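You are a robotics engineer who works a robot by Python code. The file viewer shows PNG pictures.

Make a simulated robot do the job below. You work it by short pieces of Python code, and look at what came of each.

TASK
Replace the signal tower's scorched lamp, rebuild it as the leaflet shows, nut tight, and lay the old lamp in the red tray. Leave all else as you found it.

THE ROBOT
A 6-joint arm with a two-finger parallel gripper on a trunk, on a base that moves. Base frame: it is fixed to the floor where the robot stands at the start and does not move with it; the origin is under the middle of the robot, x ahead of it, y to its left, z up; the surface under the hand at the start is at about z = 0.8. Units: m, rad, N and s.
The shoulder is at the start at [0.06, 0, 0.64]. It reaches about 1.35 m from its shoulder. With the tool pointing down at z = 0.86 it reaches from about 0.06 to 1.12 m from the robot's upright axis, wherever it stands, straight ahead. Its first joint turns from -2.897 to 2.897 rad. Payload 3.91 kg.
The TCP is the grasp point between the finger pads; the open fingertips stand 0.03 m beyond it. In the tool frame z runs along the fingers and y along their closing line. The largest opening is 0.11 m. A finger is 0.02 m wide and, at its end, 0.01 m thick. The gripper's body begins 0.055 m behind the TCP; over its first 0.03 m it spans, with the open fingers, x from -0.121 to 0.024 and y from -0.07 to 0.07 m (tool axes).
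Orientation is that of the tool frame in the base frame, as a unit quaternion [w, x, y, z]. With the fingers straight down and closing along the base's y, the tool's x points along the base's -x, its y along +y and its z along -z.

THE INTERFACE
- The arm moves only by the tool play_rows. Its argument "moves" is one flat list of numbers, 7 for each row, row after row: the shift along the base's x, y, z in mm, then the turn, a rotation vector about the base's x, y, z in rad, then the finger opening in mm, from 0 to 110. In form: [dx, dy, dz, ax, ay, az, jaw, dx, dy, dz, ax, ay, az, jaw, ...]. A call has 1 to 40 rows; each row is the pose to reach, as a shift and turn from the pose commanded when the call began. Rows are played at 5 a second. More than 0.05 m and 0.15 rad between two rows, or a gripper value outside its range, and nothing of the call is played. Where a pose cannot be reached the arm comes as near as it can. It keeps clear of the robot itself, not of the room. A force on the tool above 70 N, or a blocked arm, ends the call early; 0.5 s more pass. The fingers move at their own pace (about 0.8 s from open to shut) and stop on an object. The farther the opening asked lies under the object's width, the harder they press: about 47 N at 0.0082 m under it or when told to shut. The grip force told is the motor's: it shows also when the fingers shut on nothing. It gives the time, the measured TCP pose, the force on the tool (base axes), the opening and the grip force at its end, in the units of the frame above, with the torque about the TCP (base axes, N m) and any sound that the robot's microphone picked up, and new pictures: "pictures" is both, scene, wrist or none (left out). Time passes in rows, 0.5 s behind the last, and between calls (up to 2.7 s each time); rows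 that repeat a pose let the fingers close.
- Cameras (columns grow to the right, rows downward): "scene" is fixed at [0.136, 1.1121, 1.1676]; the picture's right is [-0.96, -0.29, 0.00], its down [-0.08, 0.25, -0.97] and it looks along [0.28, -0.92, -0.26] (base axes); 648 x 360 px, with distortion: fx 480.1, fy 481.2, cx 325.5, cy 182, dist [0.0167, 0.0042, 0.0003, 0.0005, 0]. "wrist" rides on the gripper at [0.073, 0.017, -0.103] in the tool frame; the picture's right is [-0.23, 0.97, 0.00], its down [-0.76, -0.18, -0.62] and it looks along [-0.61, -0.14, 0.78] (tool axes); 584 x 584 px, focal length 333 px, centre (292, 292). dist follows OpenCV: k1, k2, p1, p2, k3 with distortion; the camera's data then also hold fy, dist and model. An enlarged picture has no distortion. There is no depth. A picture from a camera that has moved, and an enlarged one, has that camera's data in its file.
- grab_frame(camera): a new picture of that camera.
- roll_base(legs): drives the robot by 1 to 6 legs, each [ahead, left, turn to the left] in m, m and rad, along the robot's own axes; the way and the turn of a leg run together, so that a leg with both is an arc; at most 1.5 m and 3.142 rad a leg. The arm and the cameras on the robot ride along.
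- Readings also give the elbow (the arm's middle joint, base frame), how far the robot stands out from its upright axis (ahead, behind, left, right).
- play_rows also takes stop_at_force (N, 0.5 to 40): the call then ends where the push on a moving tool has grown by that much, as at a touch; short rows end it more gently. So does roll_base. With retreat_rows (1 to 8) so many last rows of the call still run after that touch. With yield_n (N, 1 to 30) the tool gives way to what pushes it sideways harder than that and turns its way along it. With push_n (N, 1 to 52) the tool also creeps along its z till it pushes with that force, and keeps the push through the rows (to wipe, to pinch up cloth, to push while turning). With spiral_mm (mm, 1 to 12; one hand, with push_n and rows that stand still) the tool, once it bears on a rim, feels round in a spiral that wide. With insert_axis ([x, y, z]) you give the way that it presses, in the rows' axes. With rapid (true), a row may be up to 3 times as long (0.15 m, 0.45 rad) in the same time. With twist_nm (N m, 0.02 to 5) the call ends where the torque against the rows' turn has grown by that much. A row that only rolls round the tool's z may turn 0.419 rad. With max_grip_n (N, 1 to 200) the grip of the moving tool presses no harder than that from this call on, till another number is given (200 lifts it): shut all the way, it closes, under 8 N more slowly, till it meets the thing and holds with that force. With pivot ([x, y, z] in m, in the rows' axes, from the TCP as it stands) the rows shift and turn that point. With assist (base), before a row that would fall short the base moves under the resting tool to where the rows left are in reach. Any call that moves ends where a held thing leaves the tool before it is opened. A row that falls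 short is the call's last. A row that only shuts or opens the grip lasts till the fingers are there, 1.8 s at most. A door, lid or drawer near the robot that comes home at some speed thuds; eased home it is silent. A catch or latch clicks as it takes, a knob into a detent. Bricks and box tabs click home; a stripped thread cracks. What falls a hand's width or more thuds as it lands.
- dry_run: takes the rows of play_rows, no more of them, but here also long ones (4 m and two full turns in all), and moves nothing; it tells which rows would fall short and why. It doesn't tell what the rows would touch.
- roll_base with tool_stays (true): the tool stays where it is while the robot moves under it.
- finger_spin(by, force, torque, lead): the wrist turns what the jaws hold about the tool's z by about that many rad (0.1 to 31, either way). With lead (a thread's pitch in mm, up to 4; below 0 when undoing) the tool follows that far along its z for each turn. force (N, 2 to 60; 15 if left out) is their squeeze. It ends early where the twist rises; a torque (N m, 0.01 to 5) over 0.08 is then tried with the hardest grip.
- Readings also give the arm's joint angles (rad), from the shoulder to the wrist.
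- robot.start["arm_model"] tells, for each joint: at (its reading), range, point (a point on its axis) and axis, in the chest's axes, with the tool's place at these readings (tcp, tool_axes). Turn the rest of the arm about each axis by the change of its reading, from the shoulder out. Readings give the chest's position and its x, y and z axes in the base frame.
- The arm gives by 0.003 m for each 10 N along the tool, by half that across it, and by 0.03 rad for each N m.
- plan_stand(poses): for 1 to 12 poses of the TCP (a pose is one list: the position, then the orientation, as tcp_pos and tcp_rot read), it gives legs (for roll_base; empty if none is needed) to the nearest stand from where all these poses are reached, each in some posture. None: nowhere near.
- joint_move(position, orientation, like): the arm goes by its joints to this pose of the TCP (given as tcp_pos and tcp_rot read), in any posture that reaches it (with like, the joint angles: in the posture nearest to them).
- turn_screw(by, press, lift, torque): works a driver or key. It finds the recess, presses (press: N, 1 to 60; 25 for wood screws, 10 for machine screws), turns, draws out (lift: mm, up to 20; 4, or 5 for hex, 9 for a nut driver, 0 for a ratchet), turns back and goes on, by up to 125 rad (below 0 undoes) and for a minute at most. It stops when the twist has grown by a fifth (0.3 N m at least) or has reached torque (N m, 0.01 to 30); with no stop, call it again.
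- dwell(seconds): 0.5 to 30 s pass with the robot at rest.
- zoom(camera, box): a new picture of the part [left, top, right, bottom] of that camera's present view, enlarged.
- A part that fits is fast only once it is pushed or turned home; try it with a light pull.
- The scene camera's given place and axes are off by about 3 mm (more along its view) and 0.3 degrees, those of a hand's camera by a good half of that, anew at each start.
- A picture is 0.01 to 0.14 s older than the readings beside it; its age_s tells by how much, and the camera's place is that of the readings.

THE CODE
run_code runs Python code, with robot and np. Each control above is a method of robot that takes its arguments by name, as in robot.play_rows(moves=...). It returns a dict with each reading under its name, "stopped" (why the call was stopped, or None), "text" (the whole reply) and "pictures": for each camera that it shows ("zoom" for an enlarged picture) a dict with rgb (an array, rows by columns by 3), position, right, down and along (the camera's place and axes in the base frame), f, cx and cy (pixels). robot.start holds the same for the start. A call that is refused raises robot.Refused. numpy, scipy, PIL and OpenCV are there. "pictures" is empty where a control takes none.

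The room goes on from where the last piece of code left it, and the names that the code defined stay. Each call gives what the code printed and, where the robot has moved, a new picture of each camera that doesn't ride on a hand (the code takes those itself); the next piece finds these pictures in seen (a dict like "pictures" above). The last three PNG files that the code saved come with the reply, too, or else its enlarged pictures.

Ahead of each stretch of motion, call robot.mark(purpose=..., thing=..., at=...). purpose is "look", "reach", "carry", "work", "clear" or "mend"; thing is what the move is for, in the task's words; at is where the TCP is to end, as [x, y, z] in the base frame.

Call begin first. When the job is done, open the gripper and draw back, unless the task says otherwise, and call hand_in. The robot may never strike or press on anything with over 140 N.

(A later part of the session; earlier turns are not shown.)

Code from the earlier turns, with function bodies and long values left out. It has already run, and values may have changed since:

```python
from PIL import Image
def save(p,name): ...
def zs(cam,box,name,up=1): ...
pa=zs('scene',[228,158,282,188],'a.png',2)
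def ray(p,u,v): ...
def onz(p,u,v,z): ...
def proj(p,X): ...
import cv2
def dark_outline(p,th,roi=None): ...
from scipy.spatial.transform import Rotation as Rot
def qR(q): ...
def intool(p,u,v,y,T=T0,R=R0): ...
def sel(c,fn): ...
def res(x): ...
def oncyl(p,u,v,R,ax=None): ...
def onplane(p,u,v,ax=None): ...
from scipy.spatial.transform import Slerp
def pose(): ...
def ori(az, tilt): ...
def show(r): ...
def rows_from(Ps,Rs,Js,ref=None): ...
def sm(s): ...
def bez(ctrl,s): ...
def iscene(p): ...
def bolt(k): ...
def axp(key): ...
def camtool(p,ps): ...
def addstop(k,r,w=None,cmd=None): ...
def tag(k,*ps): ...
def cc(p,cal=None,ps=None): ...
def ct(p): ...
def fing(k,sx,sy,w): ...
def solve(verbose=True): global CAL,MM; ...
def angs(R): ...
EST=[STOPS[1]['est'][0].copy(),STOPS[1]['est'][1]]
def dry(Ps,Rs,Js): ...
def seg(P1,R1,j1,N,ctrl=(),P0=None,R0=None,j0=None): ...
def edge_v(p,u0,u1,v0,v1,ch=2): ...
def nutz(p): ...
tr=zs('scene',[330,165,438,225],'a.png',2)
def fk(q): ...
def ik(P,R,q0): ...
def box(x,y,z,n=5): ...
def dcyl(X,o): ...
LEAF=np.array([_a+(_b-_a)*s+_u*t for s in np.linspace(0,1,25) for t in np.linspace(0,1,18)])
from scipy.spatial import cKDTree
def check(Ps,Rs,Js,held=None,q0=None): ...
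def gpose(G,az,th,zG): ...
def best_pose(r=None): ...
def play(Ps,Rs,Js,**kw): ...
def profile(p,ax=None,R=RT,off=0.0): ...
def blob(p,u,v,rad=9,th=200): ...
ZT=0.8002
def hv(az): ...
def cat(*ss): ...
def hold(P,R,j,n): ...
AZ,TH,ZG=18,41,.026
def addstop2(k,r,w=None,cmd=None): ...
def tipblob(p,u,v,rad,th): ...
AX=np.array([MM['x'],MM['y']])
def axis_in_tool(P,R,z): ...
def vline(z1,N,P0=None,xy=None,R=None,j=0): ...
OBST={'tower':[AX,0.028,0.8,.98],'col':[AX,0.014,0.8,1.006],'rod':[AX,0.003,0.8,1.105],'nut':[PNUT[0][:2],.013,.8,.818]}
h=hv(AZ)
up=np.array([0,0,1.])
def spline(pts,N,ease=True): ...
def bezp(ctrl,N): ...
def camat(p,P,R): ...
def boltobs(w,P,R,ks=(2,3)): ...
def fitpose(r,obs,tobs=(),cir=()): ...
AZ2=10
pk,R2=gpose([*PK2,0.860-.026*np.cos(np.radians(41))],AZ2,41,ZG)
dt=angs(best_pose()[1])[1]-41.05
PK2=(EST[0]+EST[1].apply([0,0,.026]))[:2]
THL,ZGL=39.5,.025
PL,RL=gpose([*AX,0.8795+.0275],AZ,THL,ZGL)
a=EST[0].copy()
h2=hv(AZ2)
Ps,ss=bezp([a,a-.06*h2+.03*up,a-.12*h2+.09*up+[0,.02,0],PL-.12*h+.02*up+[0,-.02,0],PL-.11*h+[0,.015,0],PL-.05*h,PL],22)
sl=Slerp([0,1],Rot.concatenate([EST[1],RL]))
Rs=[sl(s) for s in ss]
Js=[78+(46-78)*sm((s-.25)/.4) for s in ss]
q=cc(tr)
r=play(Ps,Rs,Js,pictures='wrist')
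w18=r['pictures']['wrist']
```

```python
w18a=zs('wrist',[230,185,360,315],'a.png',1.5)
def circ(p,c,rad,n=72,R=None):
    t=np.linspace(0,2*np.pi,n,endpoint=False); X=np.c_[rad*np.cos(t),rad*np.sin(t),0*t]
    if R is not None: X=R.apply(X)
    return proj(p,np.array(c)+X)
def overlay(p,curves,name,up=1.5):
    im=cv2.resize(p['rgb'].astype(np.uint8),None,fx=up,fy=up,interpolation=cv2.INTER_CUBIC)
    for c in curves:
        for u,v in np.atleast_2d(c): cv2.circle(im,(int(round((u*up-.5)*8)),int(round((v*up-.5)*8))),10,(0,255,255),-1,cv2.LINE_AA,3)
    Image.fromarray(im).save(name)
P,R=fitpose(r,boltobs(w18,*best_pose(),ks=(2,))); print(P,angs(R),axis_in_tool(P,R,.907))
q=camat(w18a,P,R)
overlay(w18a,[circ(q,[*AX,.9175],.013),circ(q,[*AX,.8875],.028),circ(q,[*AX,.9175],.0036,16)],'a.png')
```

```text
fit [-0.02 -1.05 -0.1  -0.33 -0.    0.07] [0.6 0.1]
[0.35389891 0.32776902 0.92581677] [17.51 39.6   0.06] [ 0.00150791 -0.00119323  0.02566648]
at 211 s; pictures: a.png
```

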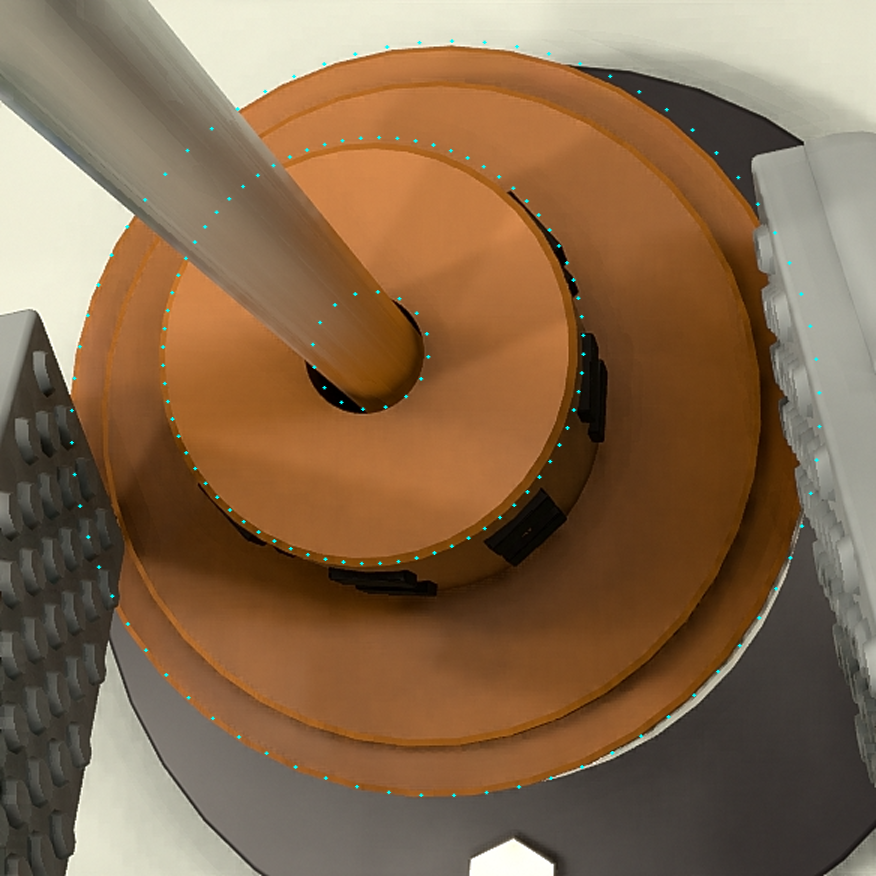

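```python
d=np.r_[AX-(P+R.apply([0,0,ZGL]))[:2],0]; print(d); d[1]-=.0004
Pn=EST[0]+d
r=play([Pn]*6,[RL]*6,[40]+[0]*5,max_grip_n=20,pictures='wrist'); w19=r['pictures']['wrist']; r19=r
L_pick=(best_pose(),tuple(EST))
TRAY=np.array([.357,-.087])
robot.mark(purpose='carry',thing='scorched lamp',at=gpose([*TRAY,.831],-77,THL,ZGL)[0].round(4).tolist())
P0=EST[0].copy(); N=34; ss=np.interp(np.arange(1,N+1),[0,1,2,N],[0,.012,.035,1])
Ps=[np.r_[P0[:2],P0[2]+(1.162-P0[2])*s] for s in ss]
r=play(Ps,[RL]*N,[0]*N,stop_at_force=10,pictures='wrist')
w20=r['pictures']['wrist']; save(w20,'a.png'); r20=r; L_exit=(best_pose(),tuple(EST))
s20=zs('scene',[276,50,384,110],'b.png',2)
s20b=zs('scene',[276,195,384,255],'c.png',2)
```

```text
[0.00115544 0.00161475 0.        ]
t 213.3 tcp [0.3551 0.3297 0.9263] az 17.47 tilt 39.36 roll 0.02 F [-0.5, 0.1, 0.9] T [0.01, 0.03, 0.01] w 0.0244 g 17.9 stopped None
  q [-1.038, -0.422, 0.0, 2.286, -0.613, 0.833, -2.091]
   ['mean force: [-0.22, 1.07, 0.01]', "joints allow a turn about the tool's z of: [5.061, -0.873]"]
  best [0.3562 0.3295 0.9263] [17.49 39.32  0.08] best-est mm [-0.  -0.9 -0. ]
t 223.2 tcp [0.3559 0.3277 1.1621] az 17.46 tilt 39.63 roll -0.05 F [0.2, 0.2, -0.1] T [0.03, 0.01, 0.01] w 0.0244 g 17.8 stopped None
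  q [-1.04, -0.422, 0.0, 1.855, -0.476, 1.197, -2.349]
   ["joints allow a turn about the tool's z of: [5.236, -0.524]"]
  best [0.356  0.3291 1.162 ] [17.49 39.67 -0.09] best-est mm [-0.3 -1.3  0. ]
at 223 s; pictures: scene, a.png, b.png, c.png
```

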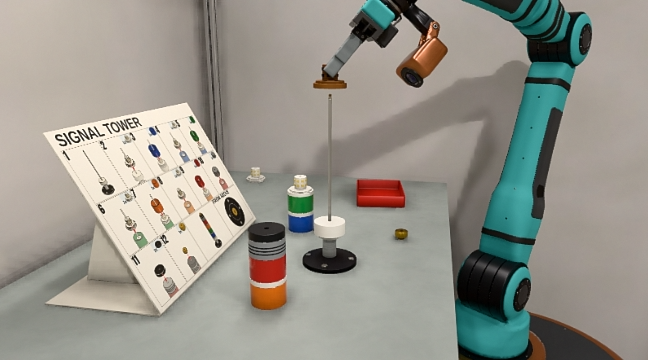

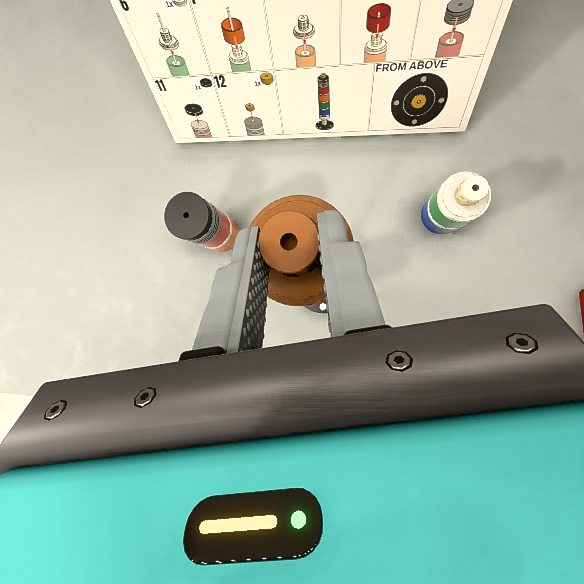

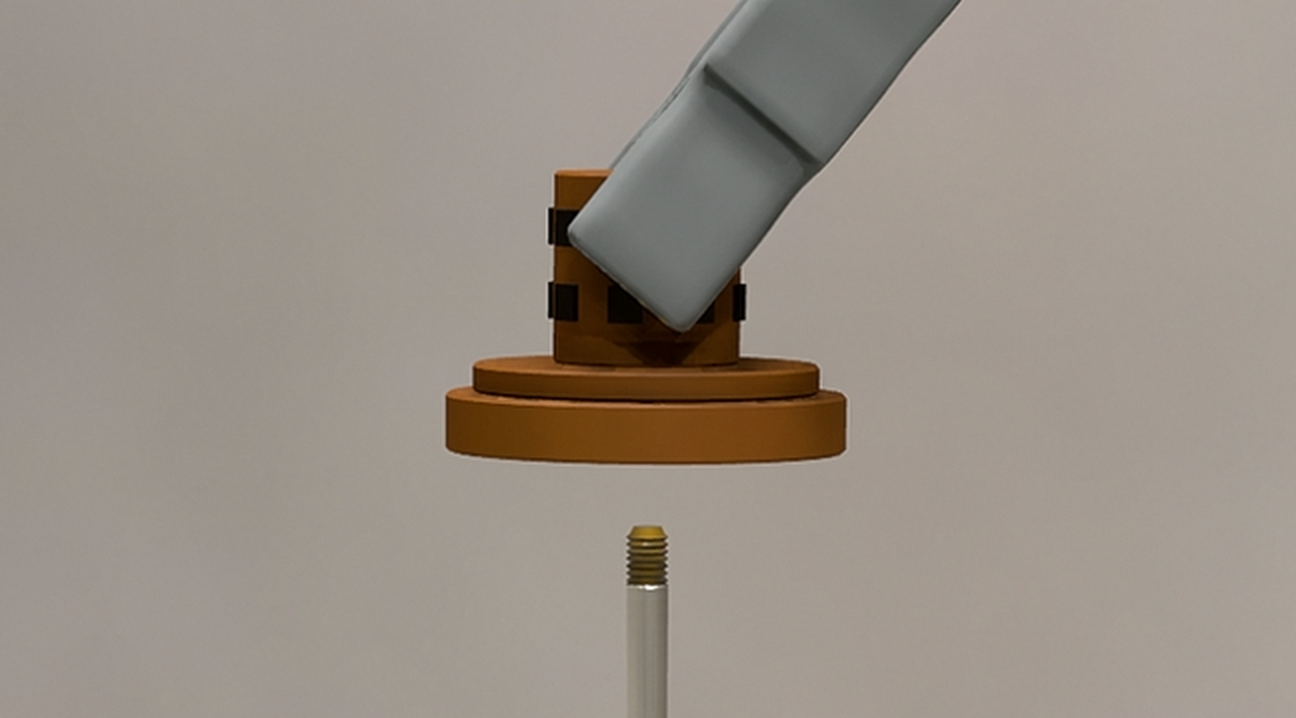

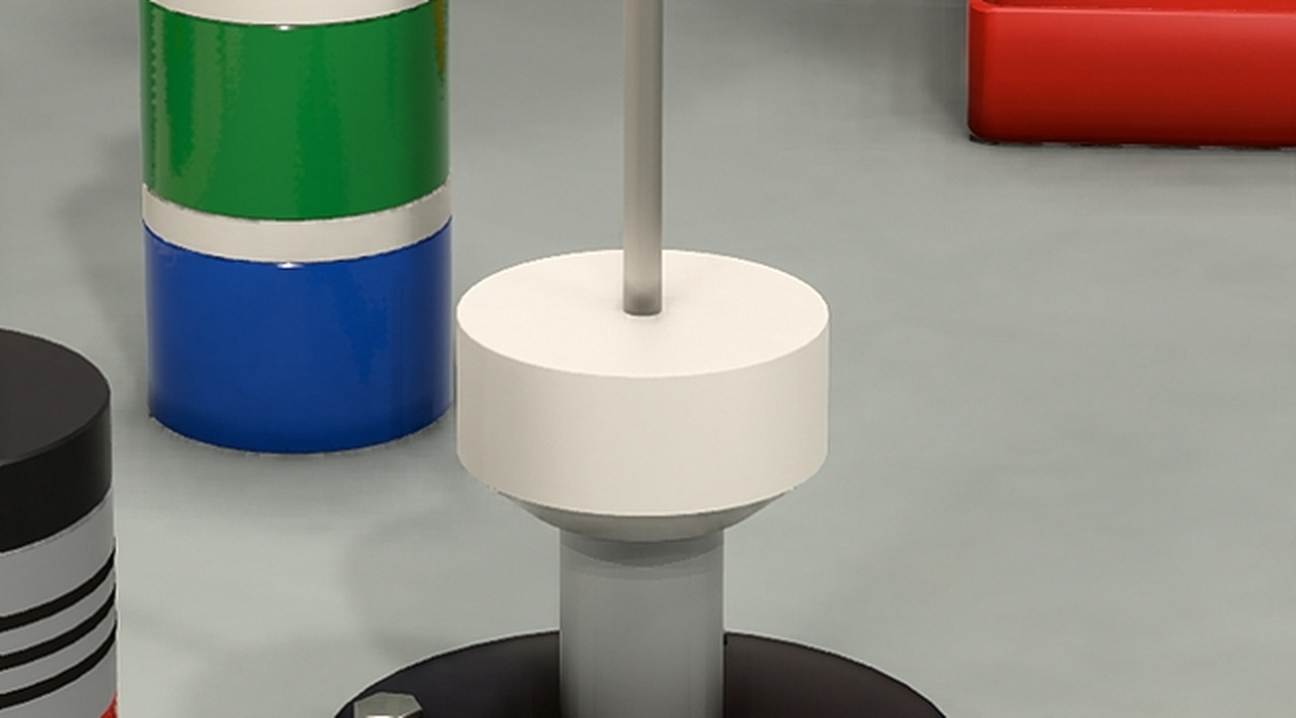

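```python
w20a=zs('wrist',[235,190,365,320],'a.png',1.5)
OBST.update(tower=[AX,0.028,0.8,.88]); OBST.pop('col')
tc=np.array([(0.3975,0.002),(0.2818,-0.0253),(0.3173,-0.176),(0.4326,-0.148)])
RIM=np.array([np.r_[tc[i]+(tc[(i+1)%4]-tc[i])*s,z] for i in range(4) for s in np.linspace(0,1,40) for z in (.81,.82,.83)])
LT=cKDTree(np.vstack([LEAF,RIM]))
AZT=-77
PT,RT_=gpose([*TRAY,.803+.0275+.011],AZT,THL,ZGL); a=EST[0].copy()
N=24
Ps,ss=bezp([a,a+[0,-.06,.02],np.r_[PT[:2]+[0,.05],1.15],np.r_[PT[:2],1.0],PT],N)
Rs=[ori(AZ+(AZT-AZ)*sm((s-.08)/.8),THL) for s in ss]; Js=[0]*N
check(Ps,Rs,Js,held=(.013,)); d_=dry(Ps,Rs,Js)
print(max(np.linalg.norm((b*a_.inv()).as_rotvec()) for a_,b in zip(Rs[:-1],Rs[1:])))
```

```text
near: [(('orange', 'table'), 18, 23), (('orange', 'leaf'), 29, 23), (('fing', 'rod'), 30, 0), (('fing', 'table'), 31, 23), (('fing', 'leaf'), 34, 23), (('side', 'leaf'), 46, 23)]
q range [-1.03 -0.63  1.85 -0.73  1.19 -2.49] [-0.21 -0.42  2.47 -0.4   1.5  -1.34] max step 0.13 row mm 35.7
every row is in reach
0.1933105044664002
at 223 s; pictures: scene, a.png
```

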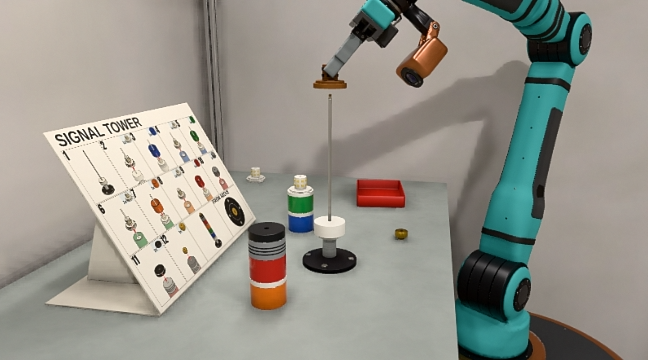

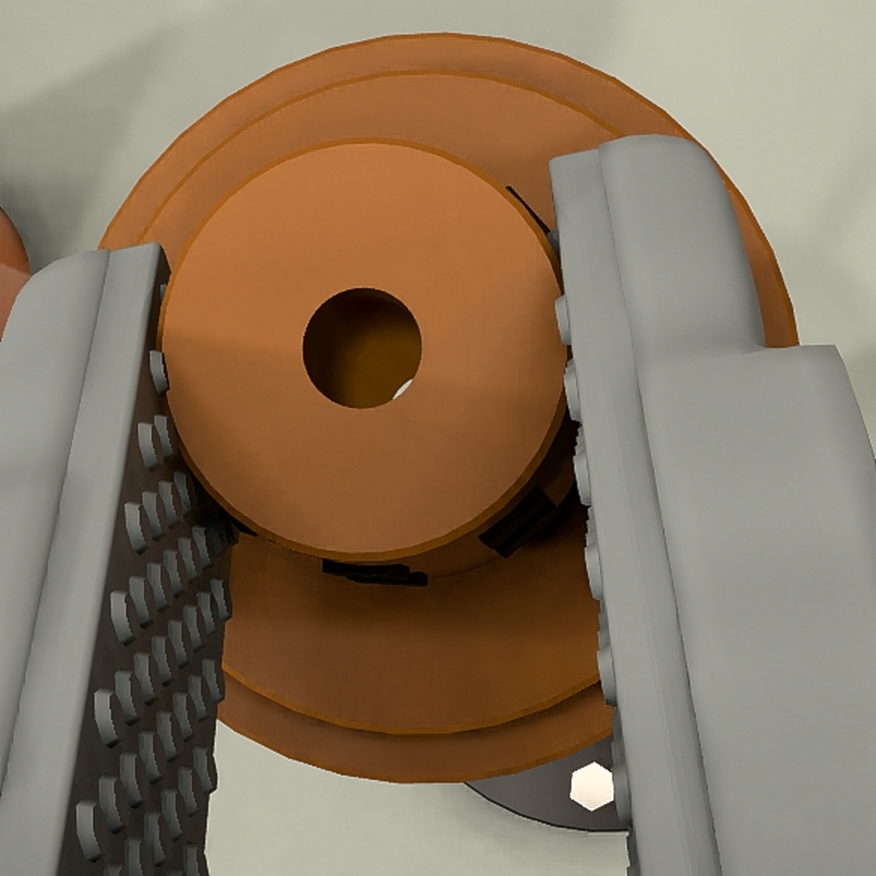

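```python
Rs=[ori(AZ+(AZT-AZ)*sm((i+1-1.5)/(N-3)),THL) for i in range(N)]
check(Ps,Rs,Js,held=(.013,))
r=play(Ps,Rs,Js,pictures='wrist'); save(r['pictures']['wrist'],'a.png')
r=play(*vline(EST[0][2]-.016,6),stop_at_force=2.5,pictures='wrist')
w21=r['pictures']['wrist']; save(w21,'c.png')
k4=zs('scene',[315,140,459,220],'b.png',2)
```

```text
near: [(('orange', 'table'), 18, 23), (('orange', 'leaf'), 29, 23), (('fing', 'rod'), 30, 0), (('fing', 'table'), 31, 23), (('fing', 'leaf'), 34, 23), (('side', 'leaf'), 46, 23)]
q range [-1.03 -0.66  1.85 -0.73  1.19 -2.38] [-0.21 -0.42  2.47 -0.46  1.39 -1.34] max step 0.09 row mm 35.7
t 228.3 tcp [ 0.3523 -0.0735  0.8606] az -77.22 tilt 39.55 roll 0.22 F [-0.1, 0.8, 0.0] T [0.03, -0.01, -0.01] w 0.0244 g 17.8 stopped None
  q [-0.204, -0.525, 0.0, 2.47, -0.726, 1.278, -1.34]
   ["joints allow a turn about the tool's z of: [4.363, -1.571]"]
  best [ 0.3527 -0.0722  0.86  ] [-77.24  39.47   0.22] best-est mm [-0.7 -0.7 -0.8]
t 230.0 tcp [ 0.3527 -0.072   0.8502] az -77.30 tilt 39.42 roll 0.05 F [-0.6, 0.6, 0.1] T [0.05, -0.03, 0.02] w 0.0244 g 17.4 stopped stopped in row 6: the force on the tool changed by as much as was asked; the commanded pose now lies on the row's line, as far along as the tool got
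  q [-0.201, -0.518, 0.0, 2.485, -0.731, 1.257, -1.326]
   ["joints allow a turn about the tool's z of: [4.189, -1.571]", "stopped in row 6: the force on the tool changed by as much as was asked; the commanded pose now lies on the row's line, as far along as the tool got"]
  best [ 0.3535 -0.0722  0.85  ] [-7.731e+01  3.940e+01  6.000e-02] best-est mm [0. 0. 0.]
at 230 s; pictures: scene, a.png, c.png, b.png
```

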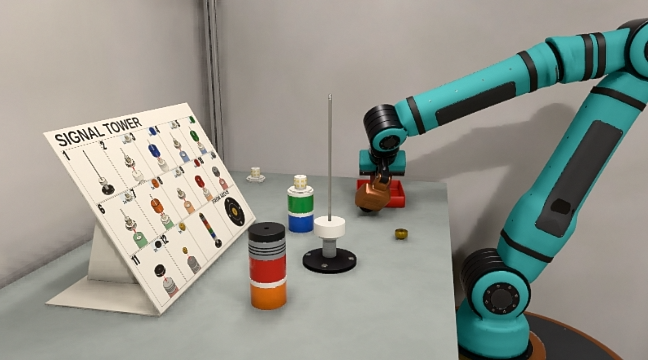

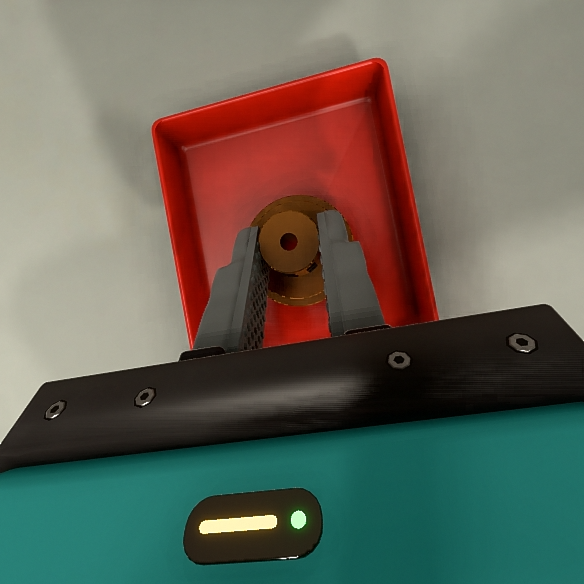

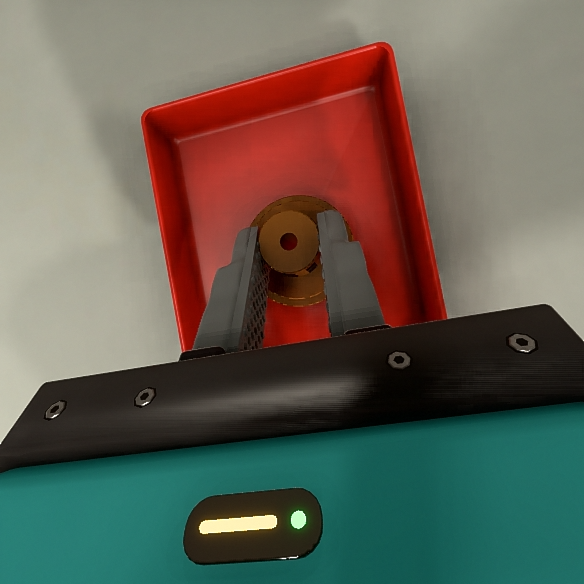

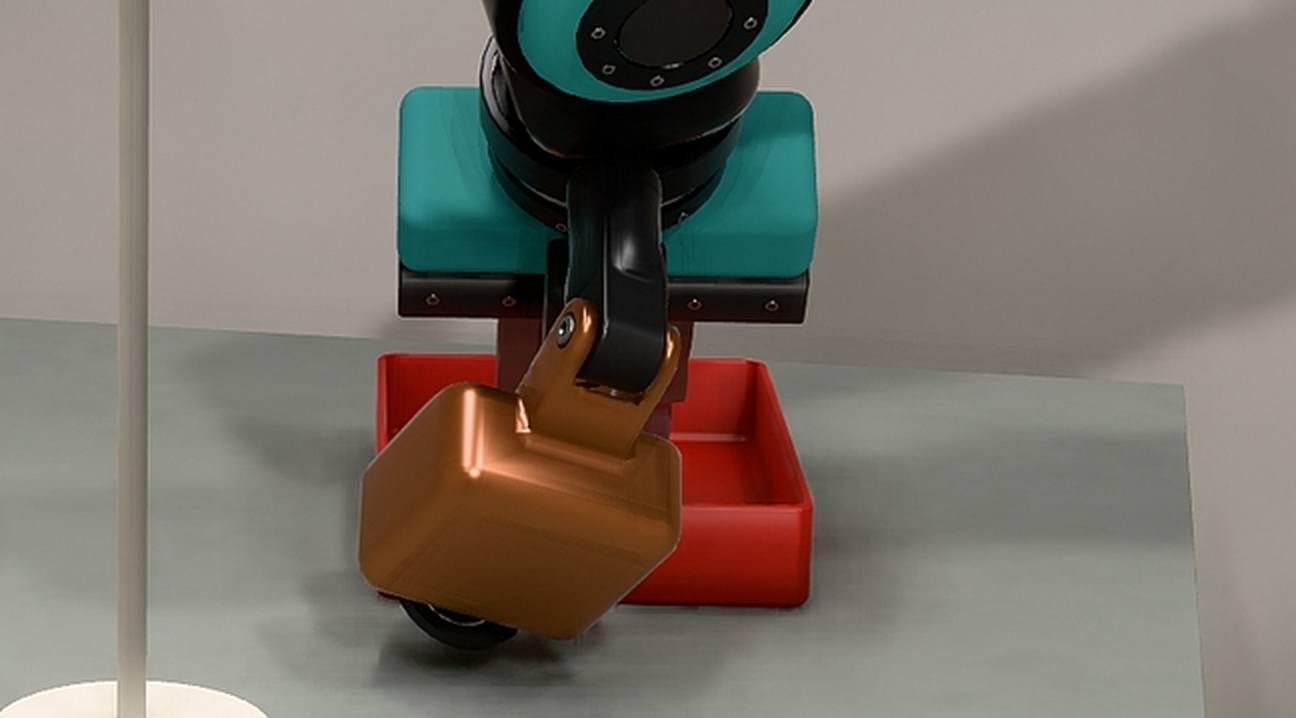

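```python
qa=cc(pa); SP=onz(qa,657/2,240/2,ZT+.038); print(SP,onz(qa,441/2,487/2,ZT+.008),onz(qa,892/2,470/2,ZT+.008))
AZS=-55; hs=hv(AZS); a=EST[0].copy()
PS,RS=gpose([*SP[:2],ZT+.0275],AZS,THL,ZGL); PSa=PS+.035*up-.012*hs
N=20
Ps,ss=bezp([a,a+.10*up,a+[.08,0,.12],PS+.12*up-.05*hs,PSa],N)
Rs=[ori(AZT+(AZS-AZT)*s,THL) for s in ss]; Js=[46+8*s for s in ss]
OBST['old']=[TRAY,.014,.8,.842]
check(Ps,Rs,Js); d_=dry(Ps,Rs,Js)
robot.mark(purpose='clear',thing='scorched lamp',at=(a+.05*up).round(4).tolist())
r=play(*hold(a,EST[1],46,3))
robot.mark(purpose='reach',thing='new lamp',at=PS.round(4).tolist())
r=play(Ps,Rs,Js,pictures='wrist'); w22=r['pictures']['wrist']; save(w22,'a.png'); r22=r
k5=zs('scene',[200,110,416,230],'b.png',2)
```

```text
[ 0.74693246 -0.15803236  0.8382    ] [ 0.77074999 -0.14343278  0.8082    ] [ 0.72050914 -0.167812    0.8082    ]
near: [(('fing', 'old'), 9, 1), (('orange', 'table'), 11, 0), (('fing', 'table'), 24, 0), (('fing', 'leaf'), 24, 0), (('orange', 'leaf'), 27, 0), (('side', 'leaf'), 39, 0), (('rail', 'leaf'), 50, 0)]
q range [-0.21 -0.53  1.94 -0.76  0.83 -1.79] [ 0.05  0.06  2.48 -0.72  1.3  -1.33] max step 0.05 row mm 34.4
every row is in reach
t 230.9 tcp [ 0.3523 -0.0716  0.8498] az -77.30 tilt 39.42 roll 0.05 F [0.4, -0.4, 0.3] T [-0.04, 0.01, 0.0] w 0.0462 g 0.1 stopped None
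  q [-0.202, -0.518, 0.0, 2.485, -0.731, 1.258, -1.325]
   ['mean force: [0.06, 0.08, -0.14]', "joints allow a turn about the tool's z of: [4.189, -1.571]"]
  best [ 0.3533 -0.0719  0.8499] [-7.732e+01  3.941e+01  7.000e-02] best-est mm [-0.2  0.3 -0.1]
t 235.3 tcp [ 0.73   -0.1356  0.8811] az -54.97 tilt 39.71 roll 0.03 F [0.2, -0.9, -0.5] T [-0.03, 0.01, -0.01] w 0.0534 g 0.1 stopped None
  q [0.049, 0.051, 0.0, 1.953, -0.761, 0.82, -1.785]
   ["joints allow a turn about the tool's z of: [4.712, -1.222]"]
  best [ 0.7296 -0.1353  0.8829] [-55.13  39.83  -0.2 ] best-est mm [-1.3 -0.1  0.9]
at 235 s; pictures: scene, a.png, b.png
```

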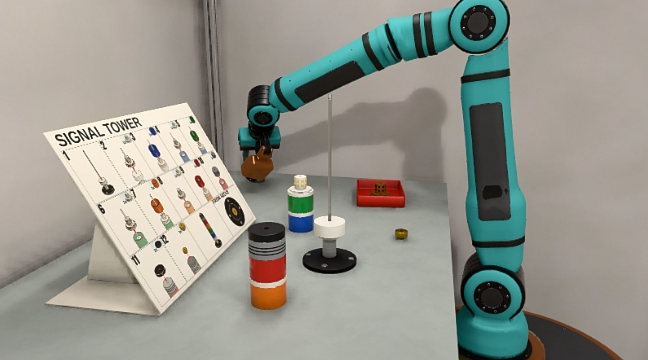

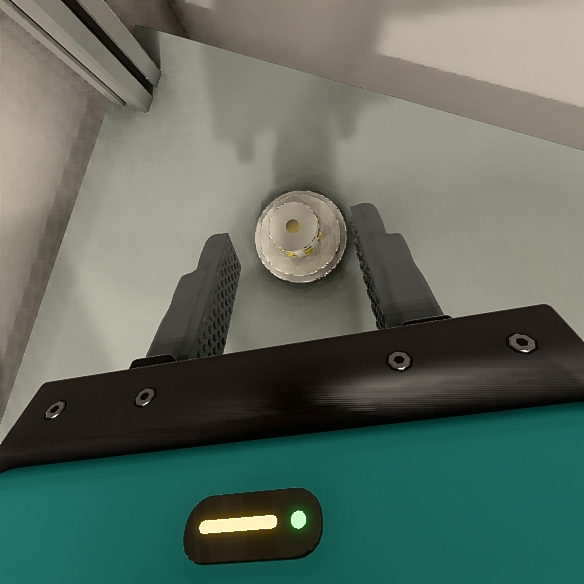

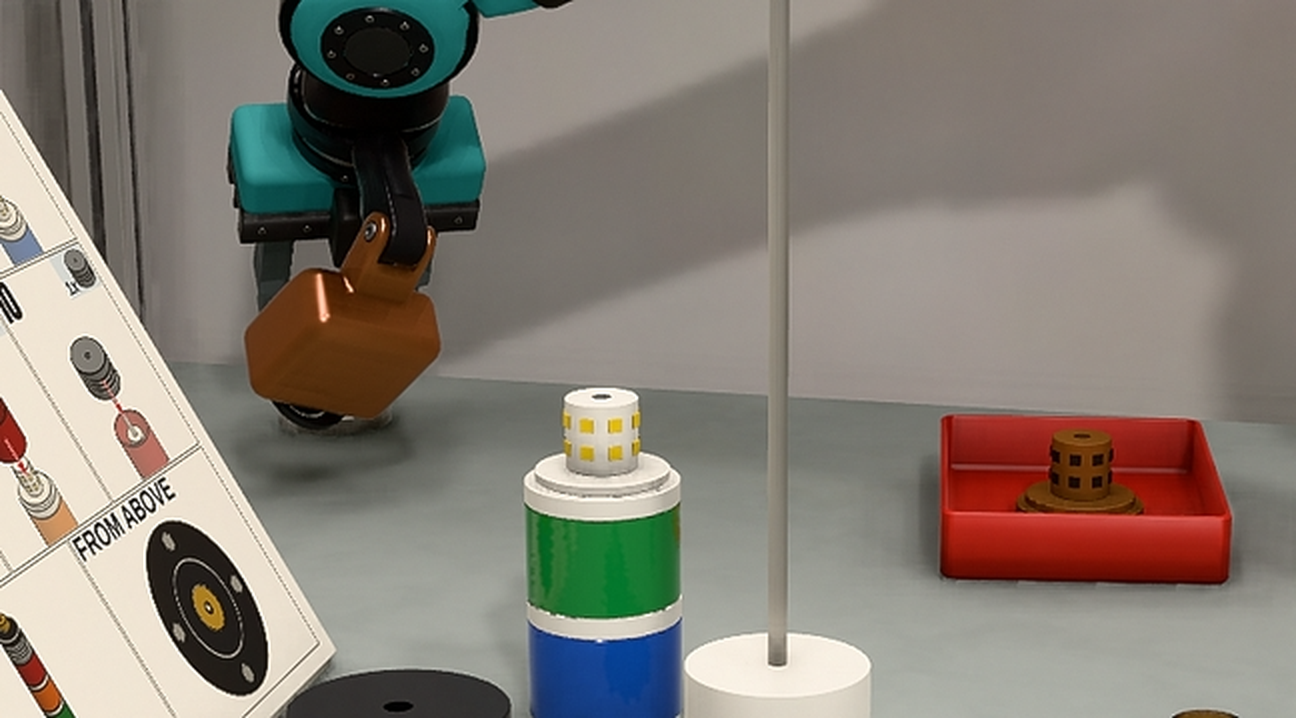

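```python
w22a=zs('wrist',[245,180,357,292],'a.png',1.5)
P,R=best_pose(); q=camat(w22a,P,R)
overlay(w22a,[circ(q,[*SP[:2],ZT+.038],.013),circ(q,[*SP[:2],ZT+.008],.028),circ(q,[*SP[:2],ZT+.038],.0036,16)],'a.png')
```

```text
at 235 s; pictures: a.png
```

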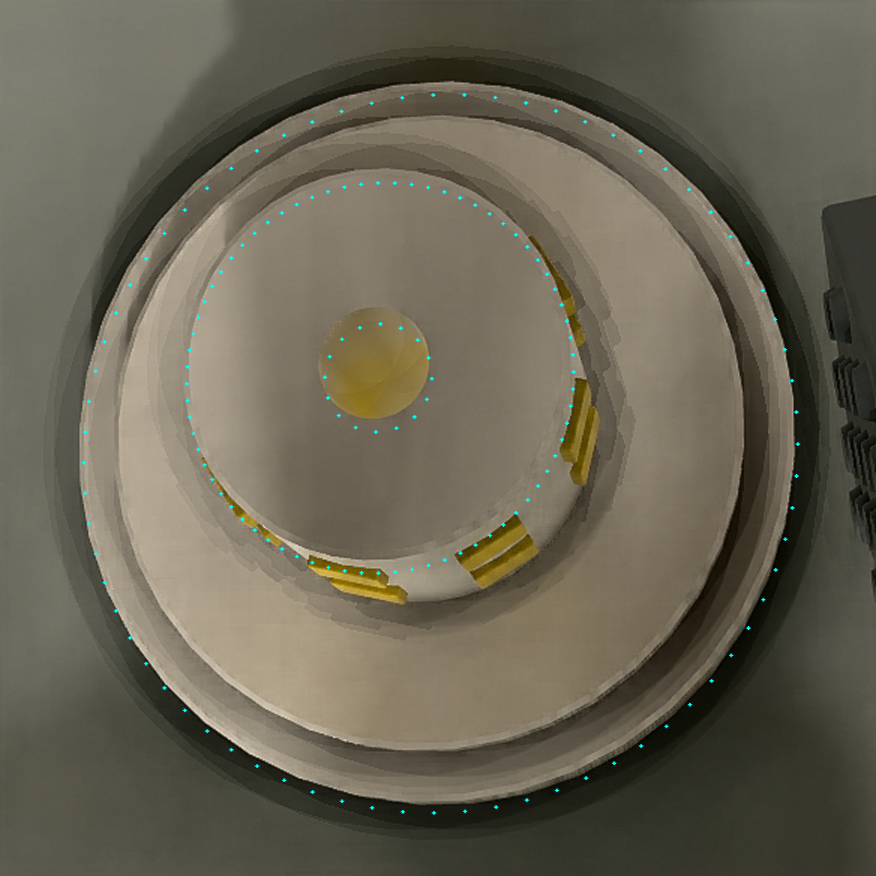

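```python
SP=onz(q,374/1.5,363/1.5,ZT+.038); print(SP)
PS,RS=gpose([*SP[:2],ZT+.0278],AZS,THL,ZGL); EST[0],EST[1]=P,R
r=play(*seg(PS,RS,38,8,ctrl=[PS+.012*up]),stop_at_force=5,pictures='wrist')
w23a=zs('wrist',[235,190,365,320],'a.png',1.5)
P,R=best_pose(); q=camat(w23a,P,R)
overlay(w23a,[circ(q,[*SP[:2],ZT+.038],.013),circ(q,[*SP[:2],ZT+.008],.028),circ(q,[*SP[:2],ZT+.038],.0036,16)],'a.png')
print(R.inv().apply(np.r_[SP[:2],ZT+.0275]-P))
k6=zs('scene',[205,150,313,210],'b.png',2)
```

```text
[ 0.74760919 -0.15882274  0.8382    ]
t 238.0 tcp [ 0.7388 -0.1451  0.8451] az -54.96 tilt 39.14 roll 0.04 F [-0.6, 0.4, -0.9] T [-0.02, 0.02, -0.02] w 0.0379 g 0.0 stopped None
  q [0.066, 0.089, 0.0, 1.976, -0.784, 0.77, -1.754]
   ["joints allow a turn about the tool's z of: [4.712, -1.222]"]
  best [ 0.7378 -0.1447  0.8469] [-55.01  39.19  -0.08] best-est mm [-0.7  1.1 -0.3]
[1.14525323e-03 7.20002484e-05 2.57625922e-02]
at 238 s; pictures: scene, a.png, b.png
```

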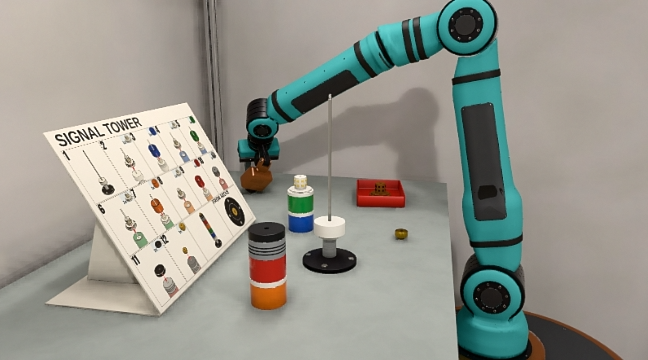

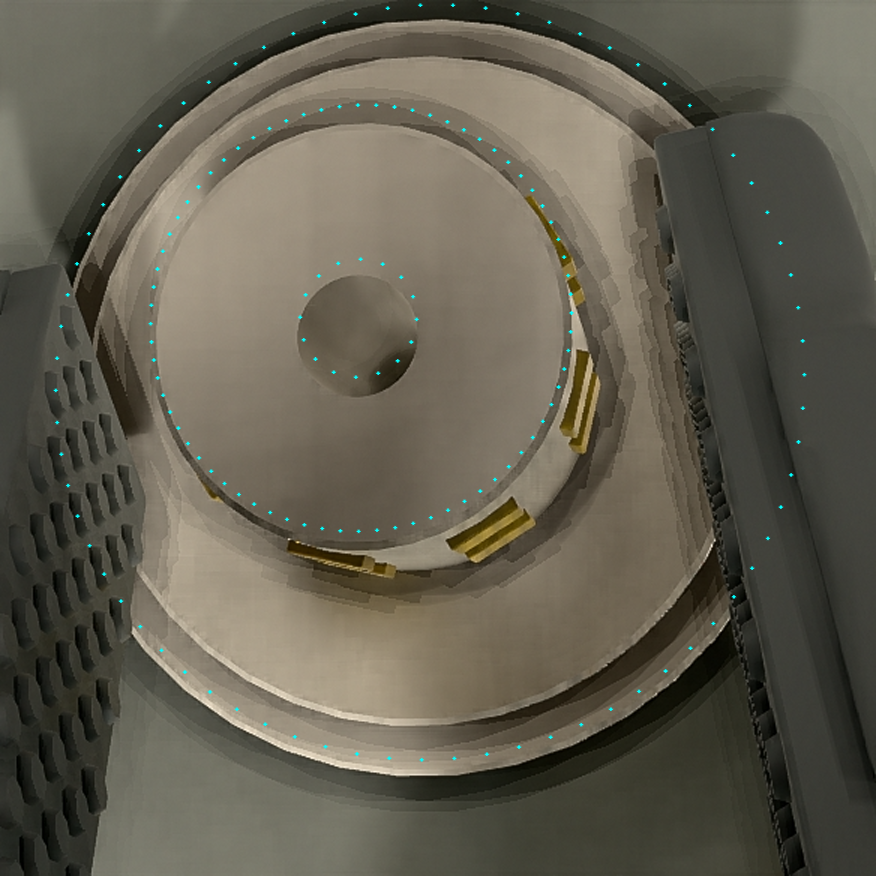

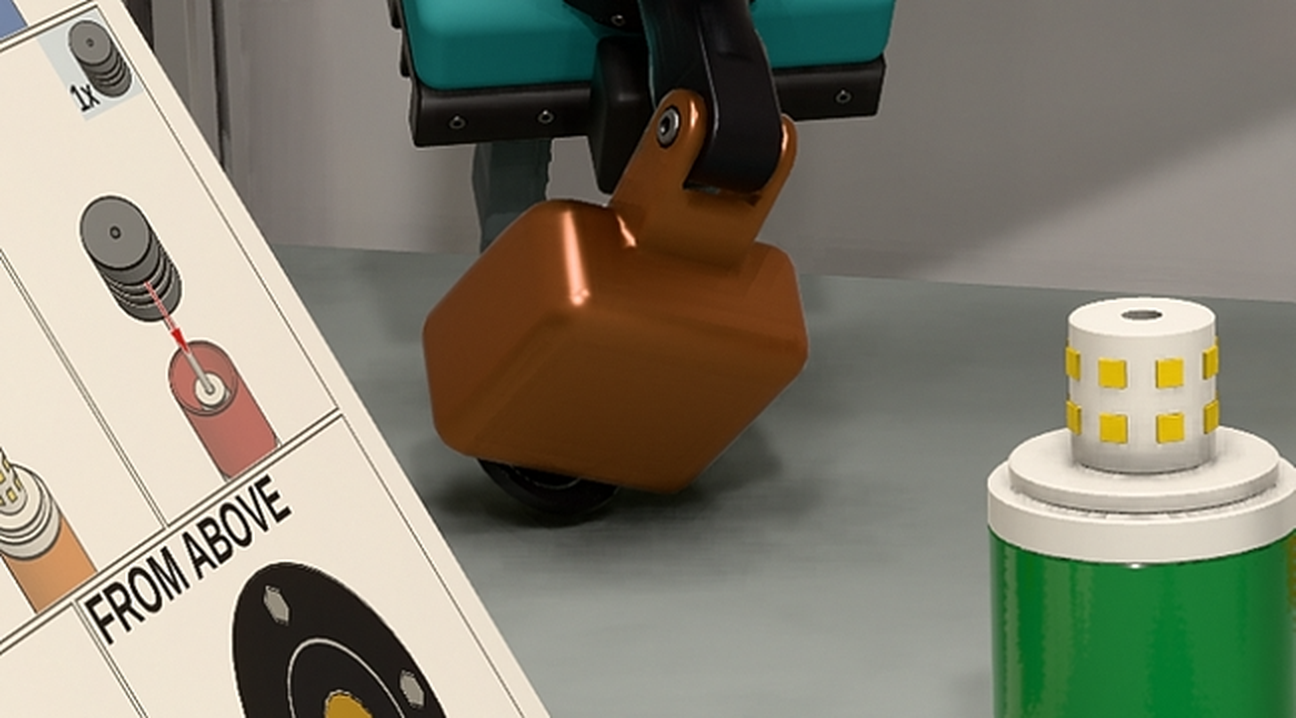

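```python
r=play(*hold(EST[0],EST[1],0,4),max_grip_n=20,pictures='wrist')
w24a=zs('wrist',[235,190,365,320],'c.png',1.5); r24=r; thS=angs(best_pose()[1]); print(thS)
a=EST[0].copy()
# goal: same place as the old lamp had on leaving the rod, less the 0.8 mm that this one sits farther out
goal=np.r_[L_exit[0][0][:2]-.0008*h[:2],1.158]; RL2=ori(AZ,thS[1])
N=30
Ps,ss=bezp([a,a+.12*up,a+[-.1,.1,.30],np.r_[goal[:2]+[.06,-.08],1.24],np.r_[goal[:2],1.25],np.r_[goal[:2],1.21],goal],N)
Rs=[Slerp([0,1],Rot.concatenate([EST[1],RL2]))(sm((i+1-2)/(N-7))) for i in range(N)]; Js=[0]*N
check(Ps,Rs,Js,held=(.013,)); d_=dry(Ps,Rs,Js); print(np.round(Ps[-9:],4))
robot.mark(purpose='carry',thing='new lamp',at=PL.round(4).tolist())
r=play(Ps,Rs,Js,pictures='wrist'); w25=r['pictures']['wrist']; r25=r
w25a=zs('wrist',[235,190,365,320],'a.png',1.5)
s25=zs('scene',[276,50,384,110],'b.png',2)
```

```text
t 239.8 tcp [ 0.7389 -0.1452  0.8454] az -54.75 tilt 39.03 roll 0.15 F [-0.5, -0.1, 0.6] T [-0.06, 0.03, -0.01] w 0.0233 g 17.5 stopped None
  q [0.068, 0.091, 0.0, 1.974, -0.78, 0.773, -1.759]
   ['mean force: [-0.26, 0.13, 0.42]', "joints allow a turn about the tool's z of: [4.712, -1.222]"]
  best [ 0.7379 -0.1457  0.8465] [-54.91  39.03   0.08] best-est mm [-0.5  0.1 -0.7]
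[-54.91  39.03   0.08]
near: [(('orange', 'table'), 7, 0), (('fing', 'table'), 20, 0), (('fing', 'rod'), 26, 29)]
q range [-1.04 -0.43  1.75 -0.79  0.78 -2.71] [ 0.06  0.09  1.97 -0.27  1.25 -1.75] max step 0.09 row mm 40.1
every row is in reach
[[0.4165 0.2487 1.2121]
 [0.3983 0.2724 1.2156]
 [0.3817 0.294  1.2154]
 [0.3677 0.3124 1.2096]
 [0.3586 0.3243 1.1962]
 [0.3558 0.3282 1.1804]
 [0.3553 0.3288 1.1682]
 [0.3552 0.3289 1.1606]
 [0.3552 0.3289 1.158 ]]
t 246.3 tcp [0.3561 0.3283 1.1594] az 18.04 tilt 39.04 roll -0.06 F [0.3, 0.1, -0.5] T [0.01, 0.0, 0.0] w 0.0233 g 17.3 stopped None
  q [-1.033, -0.422, 0.0, 1.861, -0.461, 1.194, -2.363]
   ["joints allow a turn about the tool's z of: [5.236, -0.524]"]
  best [0.3562 0.3291 1.1578] [17.96 39.01 -0.09] best-est mm [ 1.   0.2 -0.2]
at 246 s; pictures: scene, c.png, a.png, b.png
```

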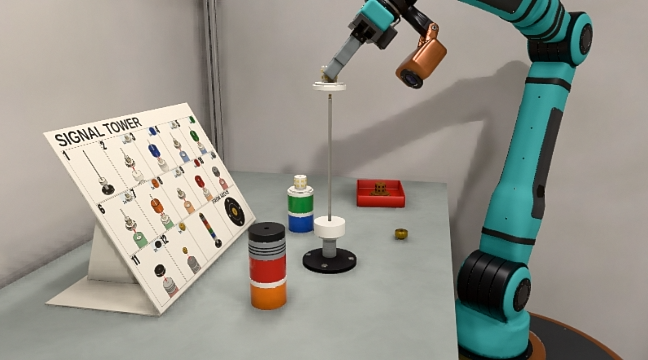

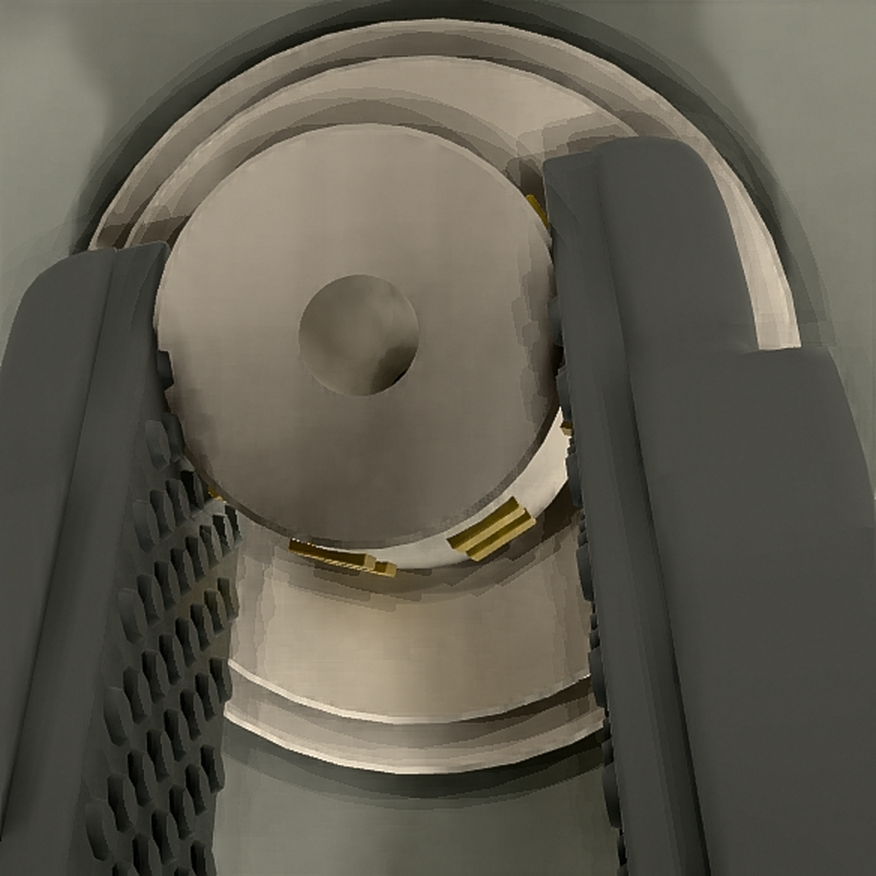

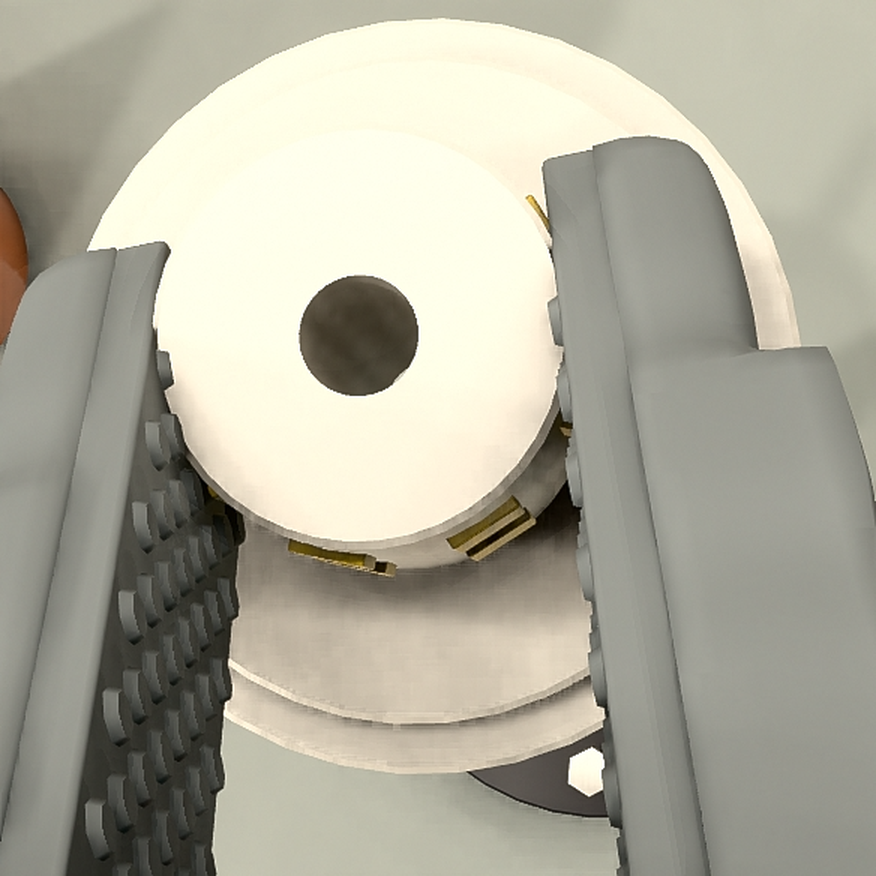

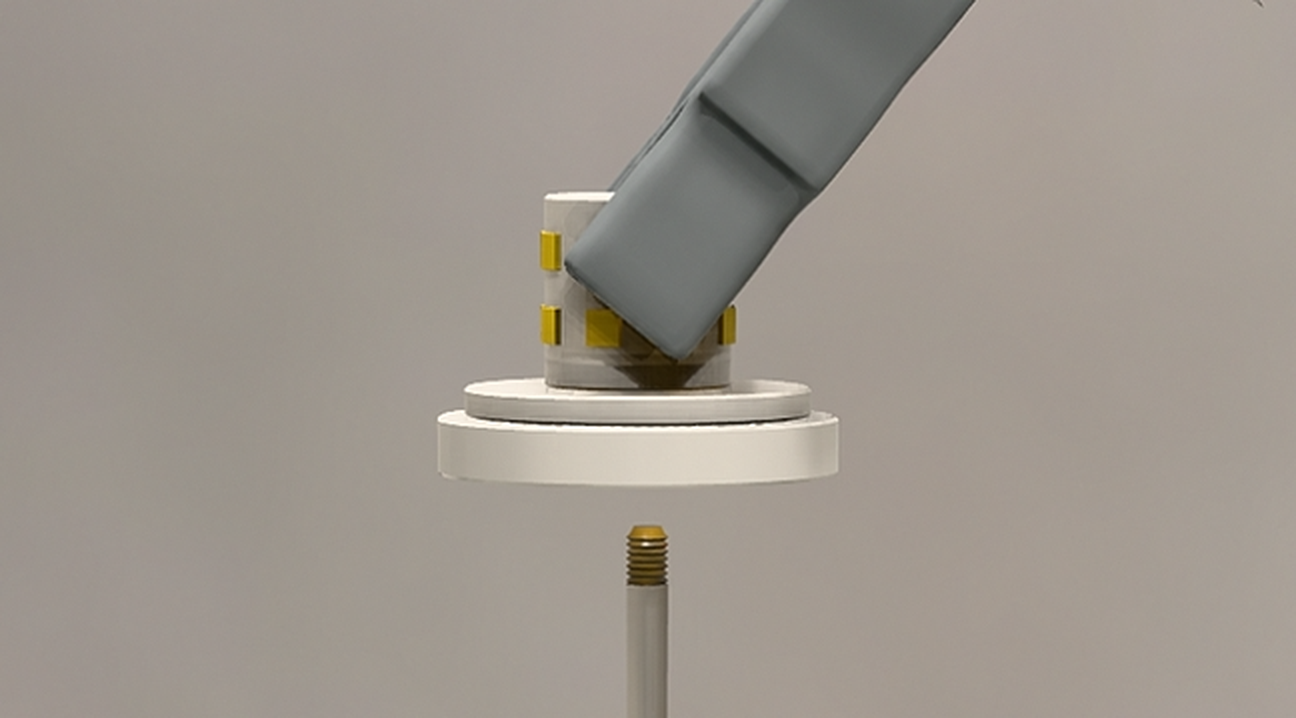

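```python
for nm,rr,w,b,hole in (('old',r20,w20a,(591.5,786.5),(362,348)),('new',r25,w25a,(588.5,771),(359,335))):
    P,R=fitpose(rr,[(w,b[0]/1.5,b[1]/1.5,bolt(2)(MM),1.)]); q=camat(w,P,R)
    X=onz(q,hole[0]/1.5,hole[1]/1.5,P[2]-.0463+.038); d=X[:2]-AX
    print(nm,P.round(4),angs(R),'along,left mm',(np.array([d@h[:2],d@[-h[1],h[0]]])*1000).round(2))
```

```text
fit [-0.04 -1.23 -0.06 -1.2   0.03  0.09] [1.1 0.2]
old [0.3559 0.3279 1.162 ] [ 1.754e+01  3.965e+01 -2.000e-02] along,left mm [-0.2  -1.63]
fit [ 0.13 -0.84 -0.04 -0.8  -0.13  0.06] [ 0.7 -0. ]
new [0.3563 0.3282 1.1577] [18.   39.01 -0.04] along,left mm [ 0.98 -1.3 ]
at 246 s; pictures: none, as the robot has not moved
```

```python
lft=np.array([-h[1],h[0],0]); P0=EST[0].copy(); d=-.0012*h+.0015*lft
dz=[.0005,.0015,.003,.005,.008,.012,.016,.020,.023,.025]; f=[.5,.9,1,1,1,1,1,1,1,1]
r=play([P0+d*a_-z*up for a_,z in zip(f,dz)],[RL2]*10,[0]*10,stop_at_force=4,pictures='wrist'); r26=r
w26a=zs('wrist',[235,190,365,320],'a.png',1.5)
s26=zs('scene',[276,60,384,120],'b.png',2)
```

```text
t 248.7 tcp [0.3539 0.3296 1.1305] az 18.04 tilt 39.04 roll -0.06 F [-0.7, 0.0, -0.5] T [0.0, 0.02, -0.02] w 0.0233 g 17.4 stopped None
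  q [-1.038, -0.431, 0.0, 1.915, -0.473, 1.155, -2.335]
   ["joints allow a turn about the tool's z of: [5.236, -0.524]"]
  best [0.3546 0.3299 1.1311] [17.92 39.07 -0.11] best-est mm [ 1.  -0.  -1.9]
at 249 s; pictures: scene, a.png, b.png
```

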